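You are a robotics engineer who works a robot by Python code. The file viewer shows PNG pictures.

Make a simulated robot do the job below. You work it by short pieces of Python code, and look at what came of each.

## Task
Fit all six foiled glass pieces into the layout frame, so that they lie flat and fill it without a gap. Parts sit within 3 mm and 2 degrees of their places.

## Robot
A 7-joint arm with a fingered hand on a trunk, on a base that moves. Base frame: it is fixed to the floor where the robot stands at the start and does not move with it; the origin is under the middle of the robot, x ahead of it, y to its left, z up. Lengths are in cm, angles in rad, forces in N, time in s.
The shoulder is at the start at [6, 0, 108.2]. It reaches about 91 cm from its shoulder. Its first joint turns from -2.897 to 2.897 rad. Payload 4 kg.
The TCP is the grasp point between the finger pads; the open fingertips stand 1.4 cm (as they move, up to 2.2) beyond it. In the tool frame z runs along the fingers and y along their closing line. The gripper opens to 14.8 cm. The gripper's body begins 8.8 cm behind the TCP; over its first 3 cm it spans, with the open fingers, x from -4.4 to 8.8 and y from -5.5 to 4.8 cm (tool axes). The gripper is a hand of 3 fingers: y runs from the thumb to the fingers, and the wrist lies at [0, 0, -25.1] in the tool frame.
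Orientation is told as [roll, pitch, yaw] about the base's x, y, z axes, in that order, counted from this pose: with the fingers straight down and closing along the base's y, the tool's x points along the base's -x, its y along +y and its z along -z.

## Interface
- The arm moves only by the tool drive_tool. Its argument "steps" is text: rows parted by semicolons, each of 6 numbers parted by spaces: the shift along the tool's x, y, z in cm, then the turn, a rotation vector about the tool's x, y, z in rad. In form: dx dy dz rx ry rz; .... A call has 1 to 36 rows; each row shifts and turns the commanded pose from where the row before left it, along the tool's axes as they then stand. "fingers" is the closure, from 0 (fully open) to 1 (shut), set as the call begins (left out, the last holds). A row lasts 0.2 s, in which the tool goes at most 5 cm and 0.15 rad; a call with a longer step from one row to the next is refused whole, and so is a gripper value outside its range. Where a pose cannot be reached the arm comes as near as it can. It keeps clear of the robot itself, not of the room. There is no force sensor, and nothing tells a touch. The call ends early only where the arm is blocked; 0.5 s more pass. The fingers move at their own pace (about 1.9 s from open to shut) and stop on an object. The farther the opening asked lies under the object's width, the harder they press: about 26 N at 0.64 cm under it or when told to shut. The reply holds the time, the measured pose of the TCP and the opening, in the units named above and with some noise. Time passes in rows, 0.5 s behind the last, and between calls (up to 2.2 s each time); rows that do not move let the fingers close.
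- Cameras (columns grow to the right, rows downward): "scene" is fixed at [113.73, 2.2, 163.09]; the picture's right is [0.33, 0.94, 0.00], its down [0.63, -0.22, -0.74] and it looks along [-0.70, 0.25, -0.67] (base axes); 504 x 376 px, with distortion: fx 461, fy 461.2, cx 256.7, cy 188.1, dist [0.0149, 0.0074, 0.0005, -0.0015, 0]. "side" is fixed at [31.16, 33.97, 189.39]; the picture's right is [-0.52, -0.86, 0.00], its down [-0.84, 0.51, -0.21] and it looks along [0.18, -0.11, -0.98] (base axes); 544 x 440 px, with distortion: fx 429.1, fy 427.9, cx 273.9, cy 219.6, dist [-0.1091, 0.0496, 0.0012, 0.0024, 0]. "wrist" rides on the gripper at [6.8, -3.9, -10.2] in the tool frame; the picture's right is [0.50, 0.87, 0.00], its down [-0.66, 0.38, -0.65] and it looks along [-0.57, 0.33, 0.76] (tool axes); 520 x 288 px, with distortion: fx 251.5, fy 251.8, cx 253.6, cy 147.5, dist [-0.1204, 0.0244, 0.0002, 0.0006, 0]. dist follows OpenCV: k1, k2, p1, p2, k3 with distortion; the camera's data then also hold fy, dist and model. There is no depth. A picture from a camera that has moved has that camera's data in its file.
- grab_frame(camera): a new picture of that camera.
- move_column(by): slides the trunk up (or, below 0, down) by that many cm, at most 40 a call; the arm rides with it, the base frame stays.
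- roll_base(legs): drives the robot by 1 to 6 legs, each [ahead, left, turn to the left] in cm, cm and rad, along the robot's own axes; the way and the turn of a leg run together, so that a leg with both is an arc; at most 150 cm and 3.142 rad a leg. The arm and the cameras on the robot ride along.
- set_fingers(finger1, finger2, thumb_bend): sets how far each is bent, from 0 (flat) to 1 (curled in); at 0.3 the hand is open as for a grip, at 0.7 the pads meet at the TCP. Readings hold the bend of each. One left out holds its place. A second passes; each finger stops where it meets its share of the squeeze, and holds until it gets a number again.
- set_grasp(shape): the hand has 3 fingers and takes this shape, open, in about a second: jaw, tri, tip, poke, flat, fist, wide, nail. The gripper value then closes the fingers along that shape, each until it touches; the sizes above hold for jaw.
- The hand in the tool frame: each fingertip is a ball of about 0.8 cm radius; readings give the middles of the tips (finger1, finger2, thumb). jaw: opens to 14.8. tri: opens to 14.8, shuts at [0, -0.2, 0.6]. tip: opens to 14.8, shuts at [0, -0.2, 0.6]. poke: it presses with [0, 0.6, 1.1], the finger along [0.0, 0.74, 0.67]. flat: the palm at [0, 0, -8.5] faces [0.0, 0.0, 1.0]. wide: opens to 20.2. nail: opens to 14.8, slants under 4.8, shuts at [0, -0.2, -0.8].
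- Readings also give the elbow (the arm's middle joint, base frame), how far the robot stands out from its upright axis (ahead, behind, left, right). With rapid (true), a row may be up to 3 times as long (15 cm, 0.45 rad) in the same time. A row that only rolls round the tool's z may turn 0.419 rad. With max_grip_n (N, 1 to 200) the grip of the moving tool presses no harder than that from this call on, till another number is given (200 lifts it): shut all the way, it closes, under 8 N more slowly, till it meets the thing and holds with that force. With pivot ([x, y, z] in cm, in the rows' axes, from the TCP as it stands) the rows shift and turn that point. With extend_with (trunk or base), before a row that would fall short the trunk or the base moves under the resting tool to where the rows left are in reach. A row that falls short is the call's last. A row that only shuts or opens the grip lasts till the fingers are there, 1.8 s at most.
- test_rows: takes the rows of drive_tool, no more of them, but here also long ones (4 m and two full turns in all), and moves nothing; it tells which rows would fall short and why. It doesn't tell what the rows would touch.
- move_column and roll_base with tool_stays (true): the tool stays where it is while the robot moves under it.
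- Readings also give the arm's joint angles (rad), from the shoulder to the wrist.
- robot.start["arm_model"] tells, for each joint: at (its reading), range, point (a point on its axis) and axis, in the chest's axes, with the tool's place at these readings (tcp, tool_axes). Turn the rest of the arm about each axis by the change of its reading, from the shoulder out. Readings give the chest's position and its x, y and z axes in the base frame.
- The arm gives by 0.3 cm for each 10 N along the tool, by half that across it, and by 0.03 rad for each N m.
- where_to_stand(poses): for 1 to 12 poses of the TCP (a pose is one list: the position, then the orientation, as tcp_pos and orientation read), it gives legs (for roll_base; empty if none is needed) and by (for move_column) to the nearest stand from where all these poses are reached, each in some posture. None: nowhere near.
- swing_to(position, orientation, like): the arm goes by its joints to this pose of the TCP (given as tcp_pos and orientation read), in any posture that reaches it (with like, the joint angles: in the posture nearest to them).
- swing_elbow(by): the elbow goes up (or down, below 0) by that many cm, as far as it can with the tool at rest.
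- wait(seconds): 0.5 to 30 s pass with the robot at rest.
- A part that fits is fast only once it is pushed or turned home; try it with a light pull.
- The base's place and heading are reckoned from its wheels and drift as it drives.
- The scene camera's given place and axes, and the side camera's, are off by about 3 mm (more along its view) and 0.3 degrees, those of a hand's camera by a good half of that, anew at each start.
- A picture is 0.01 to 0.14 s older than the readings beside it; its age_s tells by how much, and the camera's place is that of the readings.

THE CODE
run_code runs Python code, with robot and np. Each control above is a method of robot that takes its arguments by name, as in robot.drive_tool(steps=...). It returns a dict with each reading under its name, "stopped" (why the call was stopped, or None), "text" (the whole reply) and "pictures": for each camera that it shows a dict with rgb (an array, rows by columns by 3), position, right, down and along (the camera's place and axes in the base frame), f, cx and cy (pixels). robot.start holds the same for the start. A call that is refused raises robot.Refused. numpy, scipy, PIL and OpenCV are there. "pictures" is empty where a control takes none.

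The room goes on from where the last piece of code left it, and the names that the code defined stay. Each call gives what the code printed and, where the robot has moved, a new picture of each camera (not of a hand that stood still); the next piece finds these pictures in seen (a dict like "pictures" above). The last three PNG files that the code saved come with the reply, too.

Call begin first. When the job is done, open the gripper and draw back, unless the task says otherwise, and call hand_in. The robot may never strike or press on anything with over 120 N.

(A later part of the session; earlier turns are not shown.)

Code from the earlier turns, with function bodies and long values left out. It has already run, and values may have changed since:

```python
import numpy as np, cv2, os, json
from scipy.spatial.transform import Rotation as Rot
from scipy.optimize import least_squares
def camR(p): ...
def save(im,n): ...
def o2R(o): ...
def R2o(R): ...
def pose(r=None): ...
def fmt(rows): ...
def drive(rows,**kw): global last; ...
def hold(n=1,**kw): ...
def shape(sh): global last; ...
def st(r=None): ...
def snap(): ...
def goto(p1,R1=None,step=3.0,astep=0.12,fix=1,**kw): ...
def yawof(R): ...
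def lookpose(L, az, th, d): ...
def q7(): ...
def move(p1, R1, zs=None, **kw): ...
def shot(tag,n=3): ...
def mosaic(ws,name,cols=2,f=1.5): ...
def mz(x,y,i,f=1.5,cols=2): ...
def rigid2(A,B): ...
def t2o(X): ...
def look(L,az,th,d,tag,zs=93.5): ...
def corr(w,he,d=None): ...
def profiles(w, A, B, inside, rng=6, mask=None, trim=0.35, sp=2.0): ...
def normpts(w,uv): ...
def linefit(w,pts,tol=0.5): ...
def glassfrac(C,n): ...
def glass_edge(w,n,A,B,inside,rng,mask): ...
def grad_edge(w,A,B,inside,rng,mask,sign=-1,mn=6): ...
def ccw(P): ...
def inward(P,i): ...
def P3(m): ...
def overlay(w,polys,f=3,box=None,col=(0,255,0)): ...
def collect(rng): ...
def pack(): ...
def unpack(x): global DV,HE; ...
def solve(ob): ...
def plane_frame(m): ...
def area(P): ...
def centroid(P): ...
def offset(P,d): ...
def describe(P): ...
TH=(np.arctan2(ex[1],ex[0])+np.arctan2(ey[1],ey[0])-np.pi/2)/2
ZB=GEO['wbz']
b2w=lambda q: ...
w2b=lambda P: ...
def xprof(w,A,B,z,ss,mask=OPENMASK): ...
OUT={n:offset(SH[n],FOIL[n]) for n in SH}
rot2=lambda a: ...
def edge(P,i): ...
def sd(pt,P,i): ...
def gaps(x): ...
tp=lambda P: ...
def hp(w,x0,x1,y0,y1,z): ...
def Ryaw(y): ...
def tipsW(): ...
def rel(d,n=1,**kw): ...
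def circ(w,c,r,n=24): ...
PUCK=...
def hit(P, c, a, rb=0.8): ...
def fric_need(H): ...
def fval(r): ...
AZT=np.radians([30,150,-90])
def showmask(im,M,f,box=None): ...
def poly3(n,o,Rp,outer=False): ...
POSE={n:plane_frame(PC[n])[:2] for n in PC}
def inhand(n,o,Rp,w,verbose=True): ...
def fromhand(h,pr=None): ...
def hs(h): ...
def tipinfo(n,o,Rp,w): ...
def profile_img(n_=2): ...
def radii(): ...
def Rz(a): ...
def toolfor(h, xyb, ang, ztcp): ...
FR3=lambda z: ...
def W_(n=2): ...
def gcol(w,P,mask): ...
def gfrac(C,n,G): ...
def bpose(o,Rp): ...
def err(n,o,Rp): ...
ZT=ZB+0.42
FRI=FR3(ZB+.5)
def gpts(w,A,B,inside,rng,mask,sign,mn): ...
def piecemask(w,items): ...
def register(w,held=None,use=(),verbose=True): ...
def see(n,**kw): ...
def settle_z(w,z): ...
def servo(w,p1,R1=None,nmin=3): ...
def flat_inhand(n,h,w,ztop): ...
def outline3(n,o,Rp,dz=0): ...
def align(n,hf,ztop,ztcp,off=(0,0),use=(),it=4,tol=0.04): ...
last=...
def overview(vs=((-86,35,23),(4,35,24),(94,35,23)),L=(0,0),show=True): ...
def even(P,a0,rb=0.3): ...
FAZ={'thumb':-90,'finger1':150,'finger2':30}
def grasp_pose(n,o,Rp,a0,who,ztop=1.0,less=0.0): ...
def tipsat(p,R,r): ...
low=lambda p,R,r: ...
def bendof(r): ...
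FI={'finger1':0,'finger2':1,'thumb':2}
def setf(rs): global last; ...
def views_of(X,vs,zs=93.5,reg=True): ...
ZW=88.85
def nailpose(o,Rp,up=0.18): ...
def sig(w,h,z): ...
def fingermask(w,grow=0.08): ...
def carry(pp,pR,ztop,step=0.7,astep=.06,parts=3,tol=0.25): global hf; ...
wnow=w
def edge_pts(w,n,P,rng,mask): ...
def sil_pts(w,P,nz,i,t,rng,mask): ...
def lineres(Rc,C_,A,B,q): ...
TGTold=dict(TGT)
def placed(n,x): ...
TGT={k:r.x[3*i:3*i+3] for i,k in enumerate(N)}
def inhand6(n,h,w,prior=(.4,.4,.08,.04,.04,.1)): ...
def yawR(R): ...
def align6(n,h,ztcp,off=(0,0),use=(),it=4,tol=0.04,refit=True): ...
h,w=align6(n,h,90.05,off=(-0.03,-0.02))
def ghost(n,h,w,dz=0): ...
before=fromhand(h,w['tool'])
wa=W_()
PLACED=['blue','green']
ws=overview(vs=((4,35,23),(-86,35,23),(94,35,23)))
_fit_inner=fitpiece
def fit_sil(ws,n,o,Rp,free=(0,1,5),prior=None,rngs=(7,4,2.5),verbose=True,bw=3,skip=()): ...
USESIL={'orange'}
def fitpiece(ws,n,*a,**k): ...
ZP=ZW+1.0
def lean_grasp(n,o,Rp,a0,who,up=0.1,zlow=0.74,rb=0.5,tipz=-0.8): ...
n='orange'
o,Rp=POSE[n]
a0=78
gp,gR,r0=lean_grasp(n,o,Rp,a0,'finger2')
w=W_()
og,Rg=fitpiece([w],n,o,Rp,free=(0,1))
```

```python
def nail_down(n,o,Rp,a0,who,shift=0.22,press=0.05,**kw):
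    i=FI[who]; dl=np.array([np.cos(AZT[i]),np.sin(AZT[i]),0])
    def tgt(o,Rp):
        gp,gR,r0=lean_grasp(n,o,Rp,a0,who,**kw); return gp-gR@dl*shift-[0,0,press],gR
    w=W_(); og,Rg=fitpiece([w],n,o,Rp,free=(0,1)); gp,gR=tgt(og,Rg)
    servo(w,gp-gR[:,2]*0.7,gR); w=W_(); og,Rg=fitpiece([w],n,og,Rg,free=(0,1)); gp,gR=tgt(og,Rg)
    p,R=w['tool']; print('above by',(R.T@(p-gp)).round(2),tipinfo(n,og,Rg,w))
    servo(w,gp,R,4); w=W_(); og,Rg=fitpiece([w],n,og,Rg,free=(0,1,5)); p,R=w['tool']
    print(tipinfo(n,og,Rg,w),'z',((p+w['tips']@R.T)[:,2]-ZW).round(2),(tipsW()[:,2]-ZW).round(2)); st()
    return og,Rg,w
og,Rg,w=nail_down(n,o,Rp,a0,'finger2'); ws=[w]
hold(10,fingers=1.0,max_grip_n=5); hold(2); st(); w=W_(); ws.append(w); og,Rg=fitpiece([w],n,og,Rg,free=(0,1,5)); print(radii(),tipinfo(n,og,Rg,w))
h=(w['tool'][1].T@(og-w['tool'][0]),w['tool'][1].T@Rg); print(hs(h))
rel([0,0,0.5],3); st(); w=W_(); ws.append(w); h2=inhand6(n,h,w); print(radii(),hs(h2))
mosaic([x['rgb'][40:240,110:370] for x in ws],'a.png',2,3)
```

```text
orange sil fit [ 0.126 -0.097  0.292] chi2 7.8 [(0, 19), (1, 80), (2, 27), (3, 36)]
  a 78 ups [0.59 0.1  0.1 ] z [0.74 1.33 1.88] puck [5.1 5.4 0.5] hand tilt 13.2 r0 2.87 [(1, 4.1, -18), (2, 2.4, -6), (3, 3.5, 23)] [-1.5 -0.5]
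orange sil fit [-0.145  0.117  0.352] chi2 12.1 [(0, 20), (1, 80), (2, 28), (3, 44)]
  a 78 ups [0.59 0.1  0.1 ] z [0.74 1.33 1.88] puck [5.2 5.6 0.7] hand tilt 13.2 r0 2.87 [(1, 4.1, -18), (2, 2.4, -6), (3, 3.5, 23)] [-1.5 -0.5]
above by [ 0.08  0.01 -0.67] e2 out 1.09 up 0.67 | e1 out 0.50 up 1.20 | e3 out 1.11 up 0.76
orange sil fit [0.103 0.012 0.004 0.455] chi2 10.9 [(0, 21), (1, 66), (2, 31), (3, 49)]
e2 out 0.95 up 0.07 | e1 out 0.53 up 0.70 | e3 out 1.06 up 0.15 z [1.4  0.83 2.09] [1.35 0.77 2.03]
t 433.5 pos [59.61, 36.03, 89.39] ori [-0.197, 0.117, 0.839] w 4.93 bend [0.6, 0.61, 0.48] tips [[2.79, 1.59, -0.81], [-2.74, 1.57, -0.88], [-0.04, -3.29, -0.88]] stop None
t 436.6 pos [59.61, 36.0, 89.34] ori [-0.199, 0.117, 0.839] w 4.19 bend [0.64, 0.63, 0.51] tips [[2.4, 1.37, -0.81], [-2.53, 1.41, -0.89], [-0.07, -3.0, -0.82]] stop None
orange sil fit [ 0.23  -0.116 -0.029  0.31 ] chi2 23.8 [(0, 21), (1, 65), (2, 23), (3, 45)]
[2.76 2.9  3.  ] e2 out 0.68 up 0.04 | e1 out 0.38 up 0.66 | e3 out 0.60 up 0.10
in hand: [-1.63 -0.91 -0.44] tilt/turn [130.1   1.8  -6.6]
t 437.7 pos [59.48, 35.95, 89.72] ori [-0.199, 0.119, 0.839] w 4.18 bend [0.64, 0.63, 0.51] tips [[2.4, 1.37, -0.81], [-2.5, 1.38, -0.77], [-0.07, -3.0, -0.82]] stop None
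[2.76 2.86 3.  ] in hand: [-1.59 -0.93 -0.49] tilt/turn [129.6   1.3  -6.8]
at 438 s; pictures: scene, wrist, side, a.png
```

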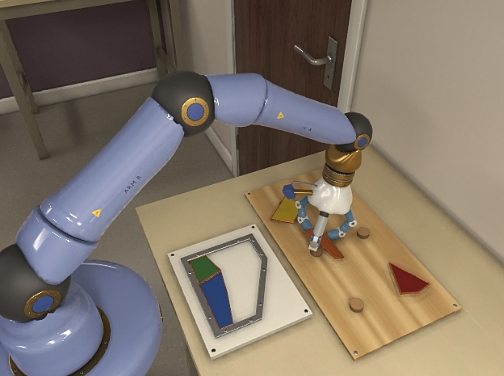

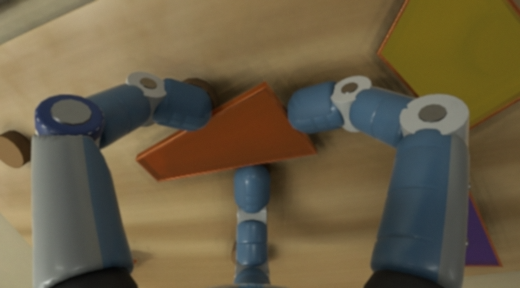

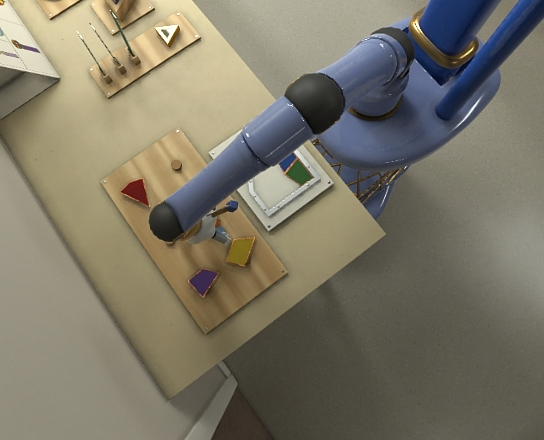

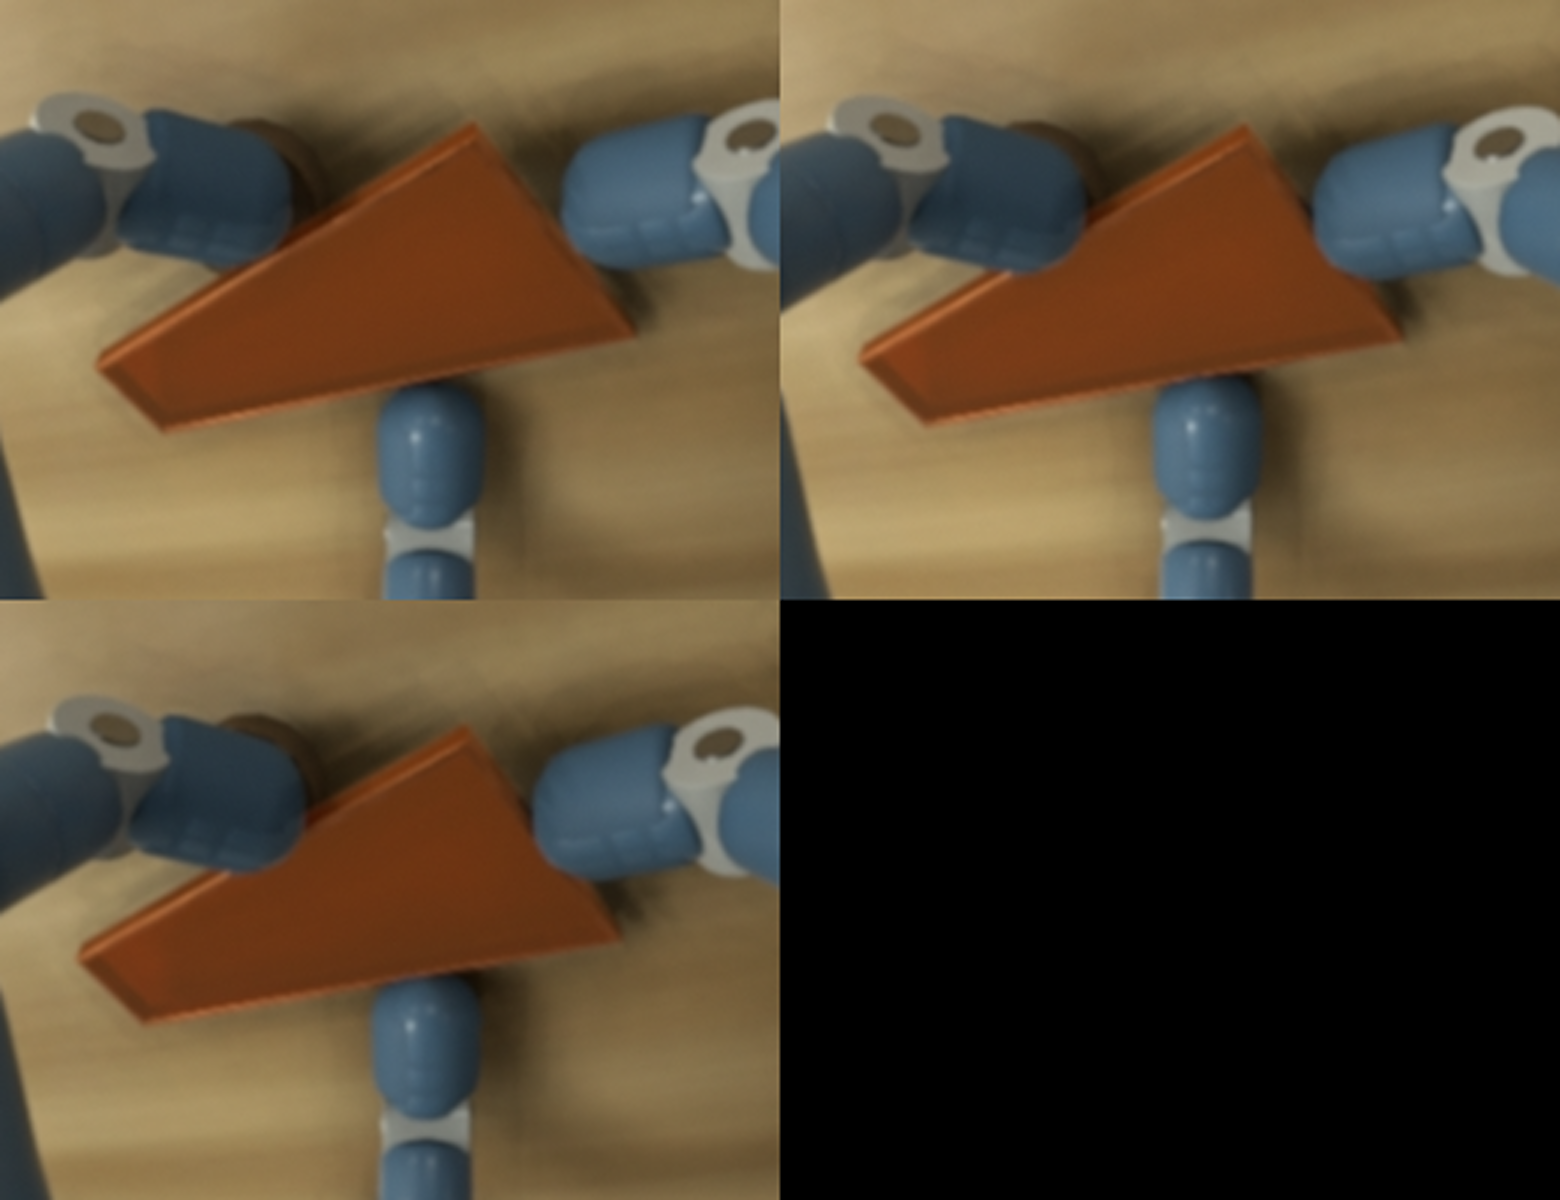

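```python
def tool_for_piece(h,o,Rp):
    R=Rp@h[1].T; return o-R@h[0],R
def puck_check(w,c): 
    t=np.linspace(0,2*np.pi,24,endpoint=False); return np.c_[c[0]+1.25*np.cos(t),c[1]+1.25*np.sin(t),np.full(24,ZP)]
def to_puck(n,h,puck,zc=90.85,dyaw=0):
    o_,R_=fromhand(h); Rl=Rz(yawR(R_)+dyaw); ws=[]
    goto(*tool_for_piece(h,np.r_[o_[:2],zc],Rl),step=.25,astep=.05,fix=0); w=W_(); h=inhand6(n,h,w); print(radii(),hs(h)); ws.append(w)
    goto(*tool_for_piece(h,np.r_[puck,zc],Rl),step=.4,astep=.05,fix=0); w=W_(); h=inhand6(n,h,w); print(radii(),hs(h),fromhand(h,w['tool'])[0]); ws.append(w)
    return h,ws,Rl
h,ws,Rl=to_puck(n,h2,PUCK[n]); w=ws[-1]
if radii().mean()>2.6:
    servo(w,*tool_for_piece(h,np.r_[PUCK[n],90.33],Rl),nmin=4); w=W_(); ws.append(w); h=inhand6(n,h,w); print(radii(),hs(h),fromhand(h,w['tool'])[0]); st()
mosaic([overlay(x,[puck_check(x,PUCK[n])],3,(110,40,370,240)) for x in ws],'a.png',2,1)
```

```text
[2.78 2.86 2.91] in hand: [-1.56 -0.94 -0.57] tilt/turn [130.    0.7  -8.7]
[2.78 2.86 2.91] in hand: [-1.56 -0.94 -0.56] tilt/turn [130.    0.7  -8.4] [62.08705829 34.25396387 90.92642789]
[2.78 2.86 3.07] in hand: [-1.52 -1.01 -0.57] tilt/turn [129.7   2.3  -8. ] [62.43462937 34.36424873 90.28600993]
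t 442.4 pos [60.7, 33.96, 89.57] ori [0.092, -0.122, 0.829] w 4.5 bend [0.64, 0.63, 0.5] tips [[2.45, 1.32, -0.81], [-2.5, 1.38, -0.77], [0.01, -3.07, -0.79]] stop None
at 442 s; pictures: scene, wrist, side, a.png
```

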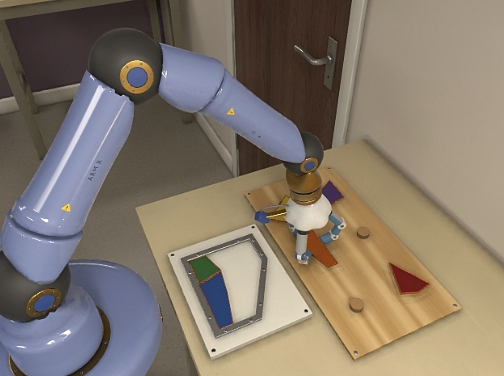

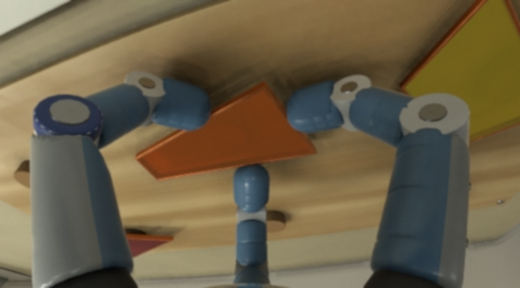

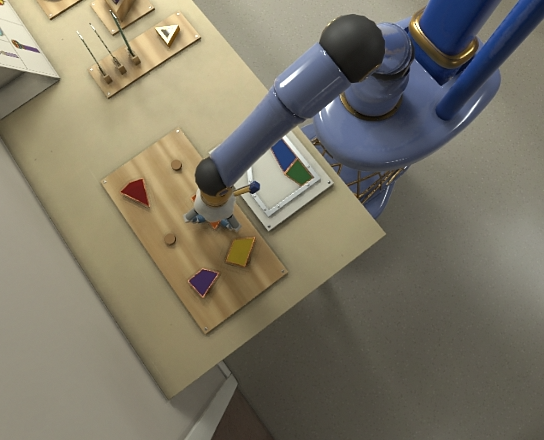

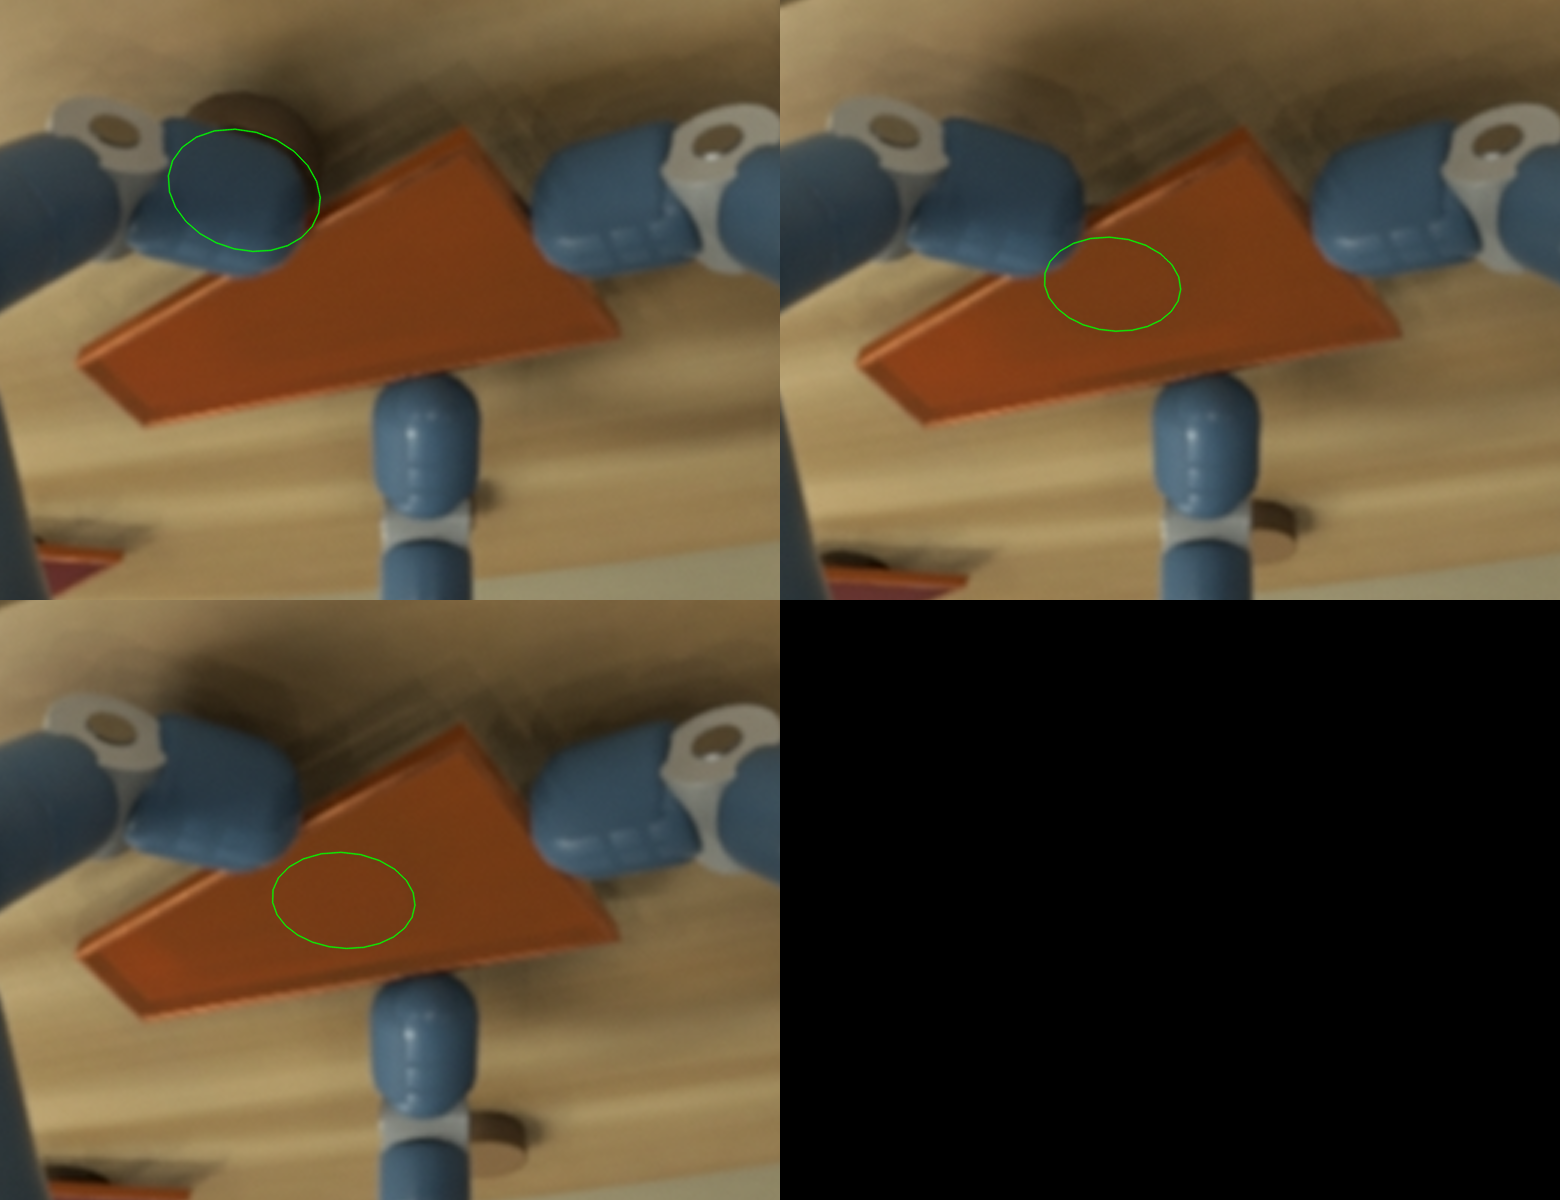

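```python
def release_nail():
    hold(6,fingers=fval(3.35),max_grip_n=10); rel([0,0,2.5],5); shape('jaw'); hold(2,fingers=0); rel([0,0,2],2)
o_,R_=fromhand(h,w['tool']); release_nail()
o,Rp=np.r_[o_[:2],90.25],Rz(yawR(R_))
ws=views_of(o,[(70,35,18),(0,25,18),(-70,30,18)],reg=False)
a=fitpiece(ws,n,o,Rp,free=range(6)); print(outline3(n,*a)[:,2].round(2))
o,Rp=fitpiece(ws,n,o,Rp); POSE[n]=(o,Rp); print(o,np.degrees(yawR(Rp)))
def deep_grip(n,a0,who,ztcp=90.58,F=4):
    o,Rp=POSE[n]; c,H=even(OUT[n],np.radians(a0),0.6); r0=H[0][0]; print('r0 %.2f'%r0,c.round(1),[(h[1],round(float(h[2]),1),int(h[3])) for h in H])
    tg=lambda o,Rp,z:(np.r_[(o+Rp@np.r_[c,0])[:2],z],Ryaw(np.radians(a0-FAZ[who])+yawR(Rp)))
    hold(1,fingers=fval(r0+.75),max_grip_n=10)
    if not move(*tg(o,Rp,96)): return None
    goto(*tg(o,Rp,92.3),step=1.2); w=W_(); o,Rp=fitpiece([w],n,o,Rp)
    servo(w,*tg(o,Rp,91.2)); w=W_(); o,Rp=fitpiece([w],n,o,Rp)
    p,R=w['tool']; gp,gR=tg(o,Rp,ztcp); d=gp-p; d[:2]*=.5; servo(w,p+d,R,4); w=W_(); o,Rp=fitpiece([w],n,o,Rp); ws=[w]; print(tipinfo(n,o,Rp,w),w['tool'][0][2],last['tcp_pos'][2])
    hold(10,fingers=1.0,max_grip_n=2.5); hold(4,fingers=1.0,max_grip_n=F); w=W_(); o,Rp=fitpiece([w],n,o,Rp); ws.append(w); print(radii(),tipinfo(n,o,Rp,w))
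    p,R=w['tool']; h=(R.T@(o-p),R.T@Rp); print(hs(h),'| 6dof',hs(inhand6(n,h,w)))
    rel([0,0,.6],4); w=W_(); ws.append(w); print(radii(),hs(inhand6(n,h,w)))
    rel([0,0,1.0],3); w=W_(); ws.append(w); print(radii(),hs(inhand6(n,h,w))); st()
    mosaic([x['rgb'][20:220,110:410] for x in ws],'a.png',2,2.5)
    return h
h=deep_grip(n,200,'thumb')
```

```text
orange sil fit [ 0.064  0.209 -0.04   0.032  0.001 -0.006  0.05 ] chi2 71.5 [(0, 16), (1, 77), (2, 42), (3, 69), (0, 17), (1, 75), (2, 44), (3, 65), (1, 80), (2, 39), (3, 69)]
[90.2  90.28 90.26 90.11]
orange sil fit [ 0.05   0.212 -0.008  0.067] chi2 82.4 [(0, 16), (1, 77), (2, 41), (3, 69), (0, 17), (1, 75), (2, 44), (3, 65), (1, 80), (2, 40), (3, 69)]
[62.48446376 34.57657747 90.25      ] -2.668015220168553
r0 2.98 [-1.5 -0.6] [(2, 2.3, -4), (3, 3.6, 25), (1, 4.1, -16)]
orange sil fit [-0.077 -0.041 -0.033 -0.323] chi2 23.3 [(1, 56), (2, 40), (3, 41)]
orange sil fit [0.075 0.029 0.042 0.211] chi2 17.4 [(1, 45), (2, 58), (3, 47)]
orange sil fit [-0.066  0.1   -0.001 -0.497] chi2 18.0 [(1, 63), (2, 60), (3, 66)]
e1 out 1.06 up -0.25 | e3 out 1.56 up -0.26 | e2 out 1.31 up -0.20 90.62359880031141 90.57
orange sil fit [ 0.043 -0.117  0.028 -0.485] chi2 20.3 [(1, 53), (2, 28), (3, 58)]
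[3.02 2.95 3.03] e1 out 0.54 up -0.35 | e3 out 0.69 up -0.15 | e2 out 0.66 up -0.11
in hand: [0.17 1.61 0.34] tilt/turn [-1.061e+02 -1.000e-01  4.000e-01] | 6dof in hand: [0.13 1.63 0.36] tilt/turn [-106.7    2.1   -0.9]
[3.02 2.95 3.03] in hand: [0.13 1.63 0.36] tilt/turn [-106.8    2.1   -0.9]
[3.02 2.95 3.03] in hand: [0.12 1.63 0.37] tilt/turn [-106.9    2.1   -1. ]
t 469.4 pos [61.03, 33.94, 92.12] ori [-0.003, -0.005, -1.3] w 4.56 bend [0.58, 0.59, 0.58] tips [[2.63, 1.49, 0.68], [-2.56, 1.46, 0.51], [-0.01, -3.03, 0.47]] stop None
at 469 s; pictures: scene, wrist, side, a.png
```

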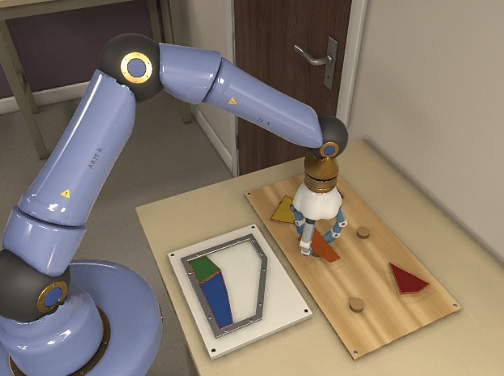

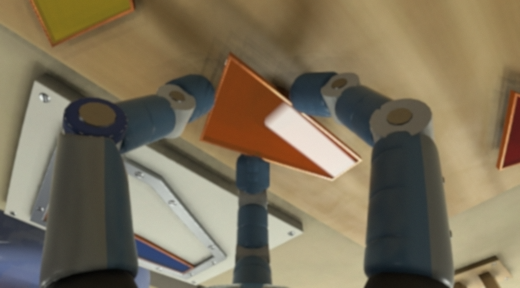

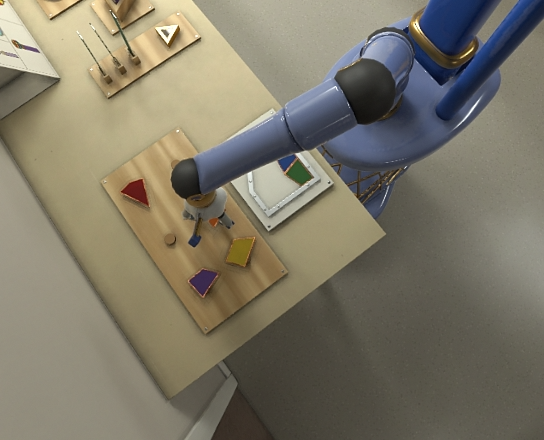

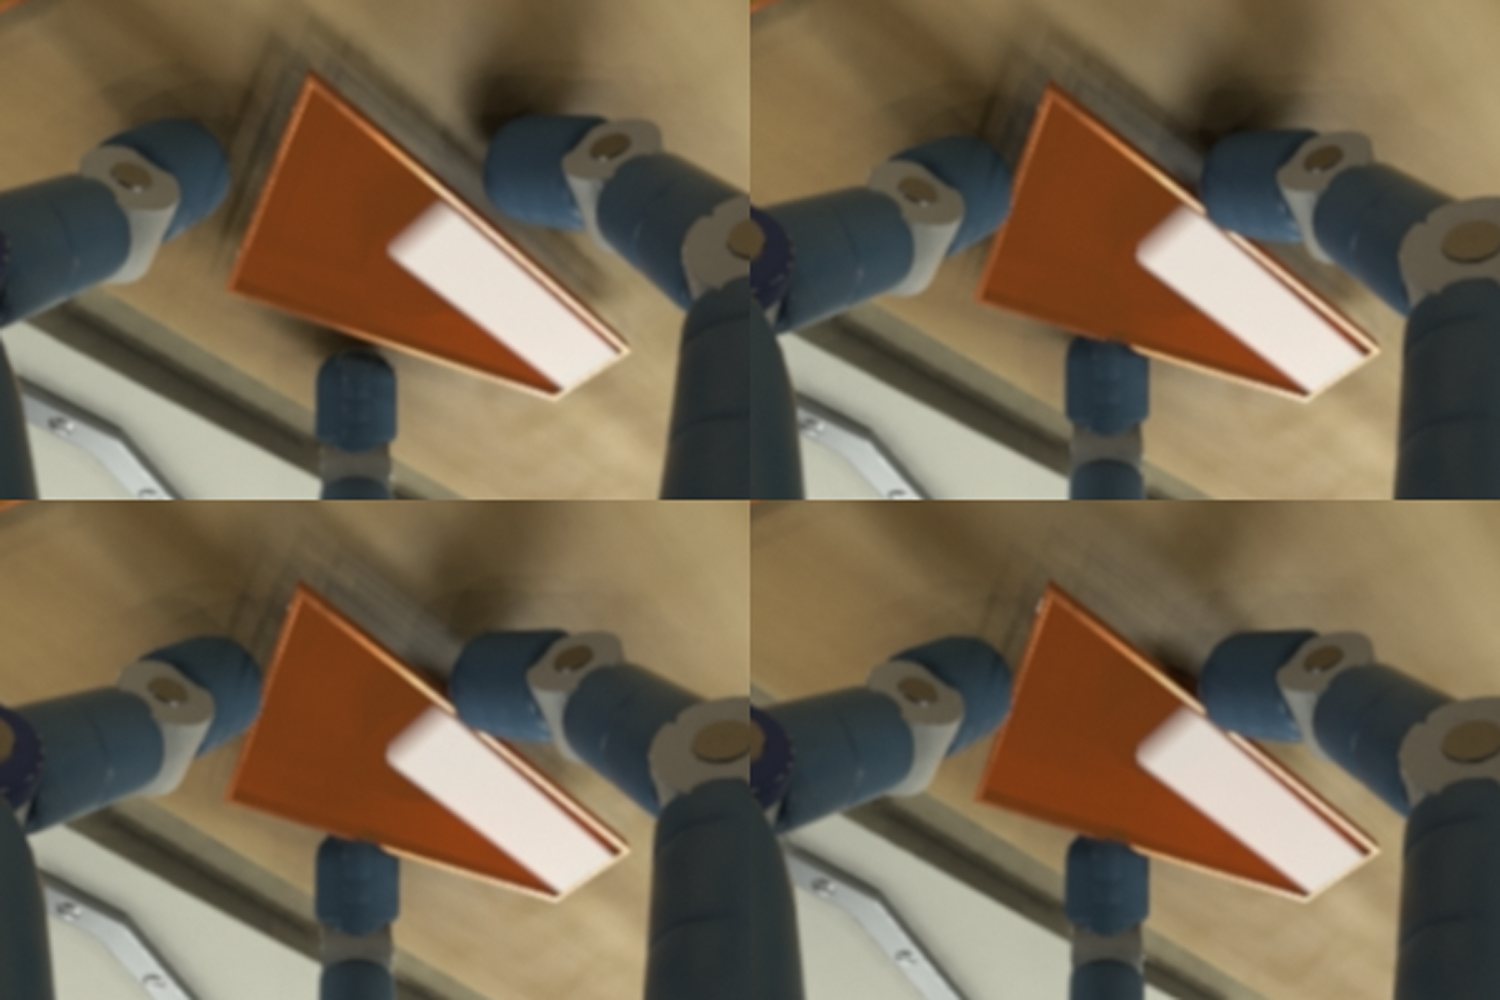

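```python
ztop=0.33
hf=(np.array([.15,1.62,ztop]),np.diag([1,-1,-1.])@Rz(np.radians(-106.4)))
pp,pR=toolfor(hf,TGT[n][:2],TGT[n][2],92.1); print(np.degrees(yawof(pR)))
ok=carry(pp,pR,ztop,step=1.0,astep=.08)
w=W_(3); hf=flat_inhand(n,hf,w,ztop); print(hs(hf),hs(inhand6(n,hf,w)))
p,R=w['tool']; a=_fit_inner([w],n,*fromhand(hf,w['tool'])); print('inner',hs((R.T@(a[0]-p),R.T@a[1])))
save(overlay(w,[outline3(n,*fromhand(hf,w['tool']))],6,(170,30,400,210)),'a.png')
```

```text
13.058106313328748
  carry [59.7, 27.79, 92.16] [3.02 3.02 3.03] in hand: [0.12 1.57 0.33] tilt/turn [-106.9    0.     0. ]
  carry [58.55, 22.21, 92.16] [3.02 3.02 3.03] in hand: [0.04 1.68 0.33] tilt/turn [-106.5   -0.     0. ]
  carry [57.5, 15.87, 91.84] [3.02 3.02 3.03] in hand: [0.05 1.66 0.33] tilt/turn [-106.9    0.     0. ]
in hand: [0.05 1.67 0.33] tilt/turn [-106.8   -0.    -0. ] in hand: [0.06 1.65 0.27] tilt/turn [-107.4    1.3    1.5]
orange fit [ 0.032 -0.015 -0.006  0.229] chi2 14.5 pts [[(0, 4), (1, 60), (2, 32), (3, 59)]]
inner in hand: [0.02 1.65 0.33] tilt/turn [-107.1    0.     0. ]
at 475 s; pictures: scene, wrist, side, a.png
```

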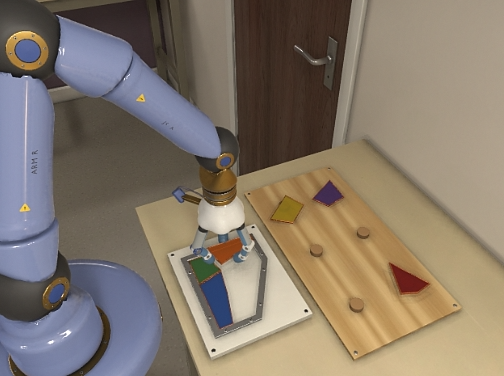

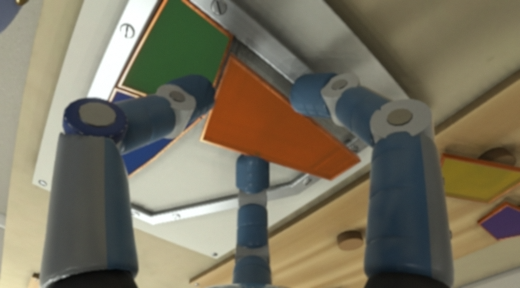

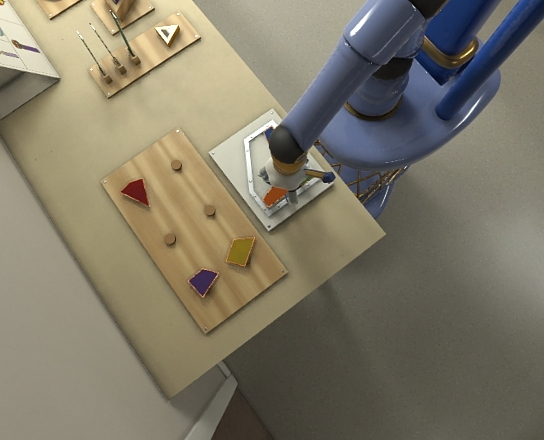

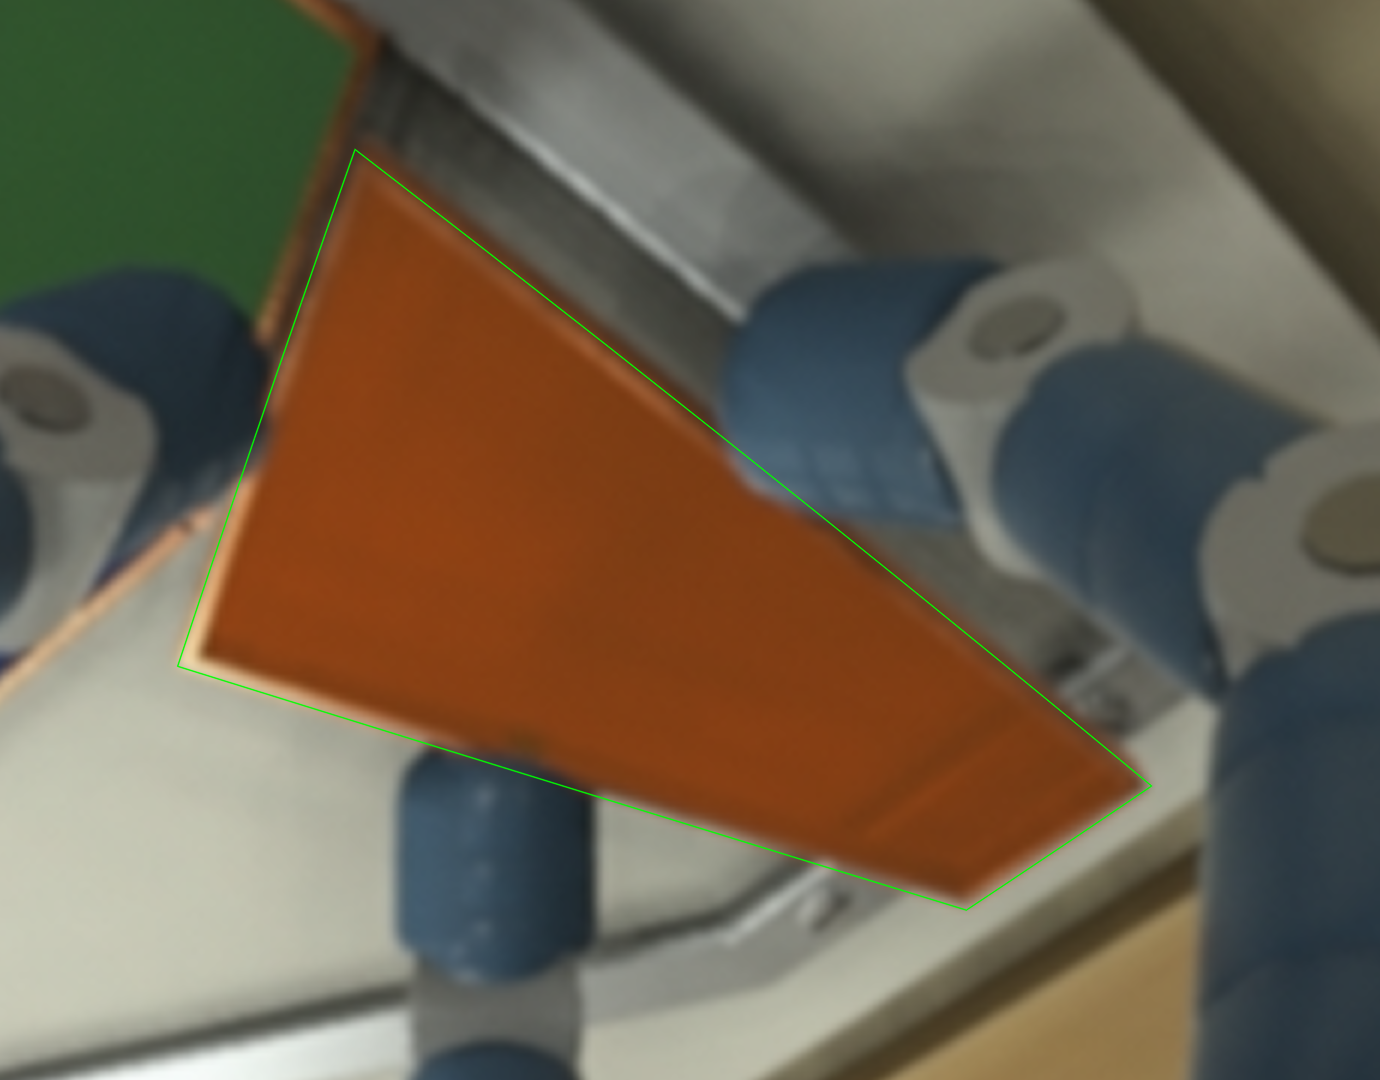

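```python
hf=(np.array([.04,1.66,.31]),np.diag([1,-1,-1.])@Rz(np.radians(-107.0)))
h,w=align6(n,hf,91.3,off=(-0.03,0.04),refit=False,use=['green'],it=6)
print(hs(flat_inhand(n,hf,w,.31)))
e=err(n,*fromhand(h,w['tool']))
def letgo(n,h,w):
    before=fromhand(h,w['tool']); r=radii().mean()
    hold(5,fingers=fval(r+.5)); wa=W_(); rel([0,0,2.5],5); hold(1,fingers=0); rel([0,0,4],2)
    POSE[n]=(np.r_[before[0][:2],ZT],Rz(yawR(before[1])))
    if n not in PLACED: PLACED.append(n)
    save(cv2.resize(wa['rgb'][10:260,90:430],None,fx=3,fy=3,interpolation=cv2.INTER_CUBIC),'b.png')
def check(vs):
    ws=overview(vs=vs); save(np.vstack([cv2.resize(x['rgb'][0:200,100:420],None,fx=4,fy=4,interpolation=cv2.INTER_CUBIC) for x in ws[1:3]]),'a.png'); return ws
if np.abs(e[:2]-[-.03,.04]).max()<.07 and abs(e[2])<.45:
    letgo(n,h,w); USESIL=set(); ws=check(((4,35,23),(-86,35,23),(94,35,23)))
```

```text
align err [ 0.2   0.04 -0.47] z 91.99 tilt [-0.28 -0.05] in hand: [0.04 1.66 0.31] tilt/turn [-107.    0.    0.]
  align err [-0.06 -0.18 -0.08] z 91.26 tilt [-0.29 -0.1 ] in hand: [0.04 1.66 0.31] tilt/turn [-107.    0.    0.]
  align err [-0.03 -0.06 -0.04] z 91.23 tilt [-0.29 -0.08] in hand: [0.04 1.66 0.31] tilt/turn [-107.    0.    0.]
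  align err [ 0.05  0.01 -0.06] z 91.33 tilt [ 0.07 -0.03] in hand: [0.04 1.66 0.31] tilt/turn [-107.    0.    0.]
  align err [ 0.06  0.   -0.07] z 91.33 tilt [ 0.08 -0.03] in hand: [0.04 1.66 0.31] tilt/turn [-107.    0.    0.]
  align err [ 0.05 -0.01 -0.03] z 91.41 tilt [ 0.15 -0.05] in hand: [0.04 1.66 0.31] tilt/turn [-107.    0.    0.]
  align err [-0.09 -0.04 -0.05] z 91.38 tilt [ 0.09 -0.03] in hand: [0.04 1.66 0.31] tilt/turn [-107.    0.    0.]
in hand: [0.09 1.66 0.31] tilt/turn [-106.5   -0.     0. ]
at 480 s; pictures: scene, wrist, side
```

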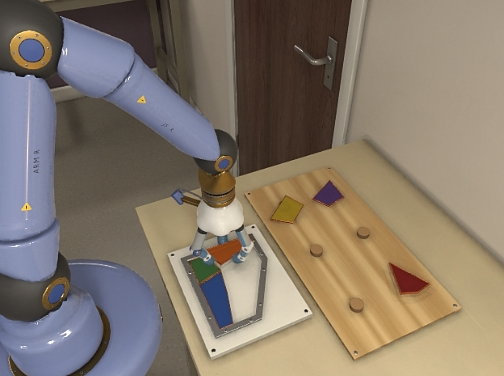

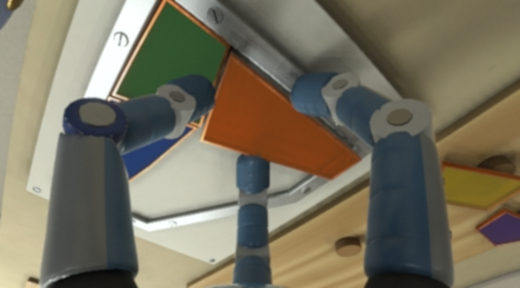

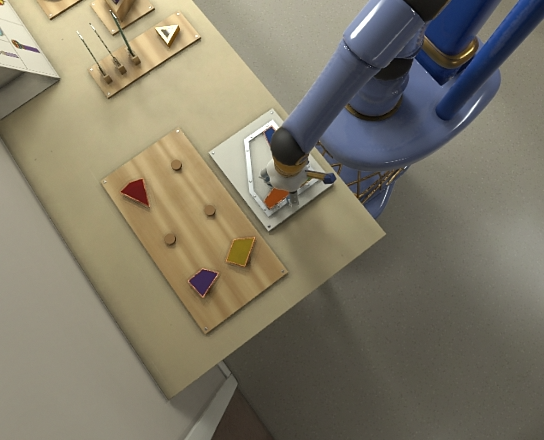

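```python
hf=(np.array([.06,1.66,.31]),np.diag([1,-1,-1.])@Rz(np.radians(-106.8)))
h,w=align6(n,hf,91.33,off=(-0.02,0.04),refit=False,use=['green'],it=8,tol=.05)
e=err(n,*fromhand(h,w['tool']))
if np.abs(e[:2]-[-.02,.04]).max()<.06 and abs(e[2])<.45:
    letgo(n,h,w); USESIL=set(); ws=check(((4,35,23),(-86,35,23),(94,35,23)))
```

```text
align err [-0.12 -0.05  0.15] z 91.37 tilt [ 0.09 -0.03] in hand: [0.06 1.66 0.31] tilt/turn [-106.8    0.     0. ]
  align err [-0.03 -0.04  0.16] z 91.32 tilt [ 0.11 -0.02] in hand: [0.06 1.66 0.31] tilt/turn [-106.8    0.     0. ]
reg [-0.17  0.07 -0.02] [ 0.0006  0.0008 -0.0003] [('wb0', 69), ('wb1', 64), ('wb2', 70)] +9 frame
reg [-0.04 -0.04  0.04] [ 0.0004 -0.     -0.0007] [('wb0', 70), ('wb1', 58), ('wb2', 80), ('wb3', 60)] +10 frame
reg [ 0.04 -0.01  0.01] [ 0.0013 -0.0007  0.0014] [('wb0', 80), ('wb1', 60), ('wb2', 70), ('wb3', 58)] +9 frame
blue err [ 0.06 -0.09 -0.24] flat fit [ 0.06 -0.09 -0.18] corner heights [0.42 0.39 0.46 0.48 0.44]
green err [ 0.11 -0.   -0.51] flat fit [ 0.11 -0.   -0.5 ] corner heights [0.42 0.38 0.42 0.46]
orange err [0.18 0.05 0.82] flat fit [0.19 0.07 0.89] corner heights [0.51 0.47 0.34 0.45]
at 497 s; pictures: scene, wrist, side, b.png, a.png
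```

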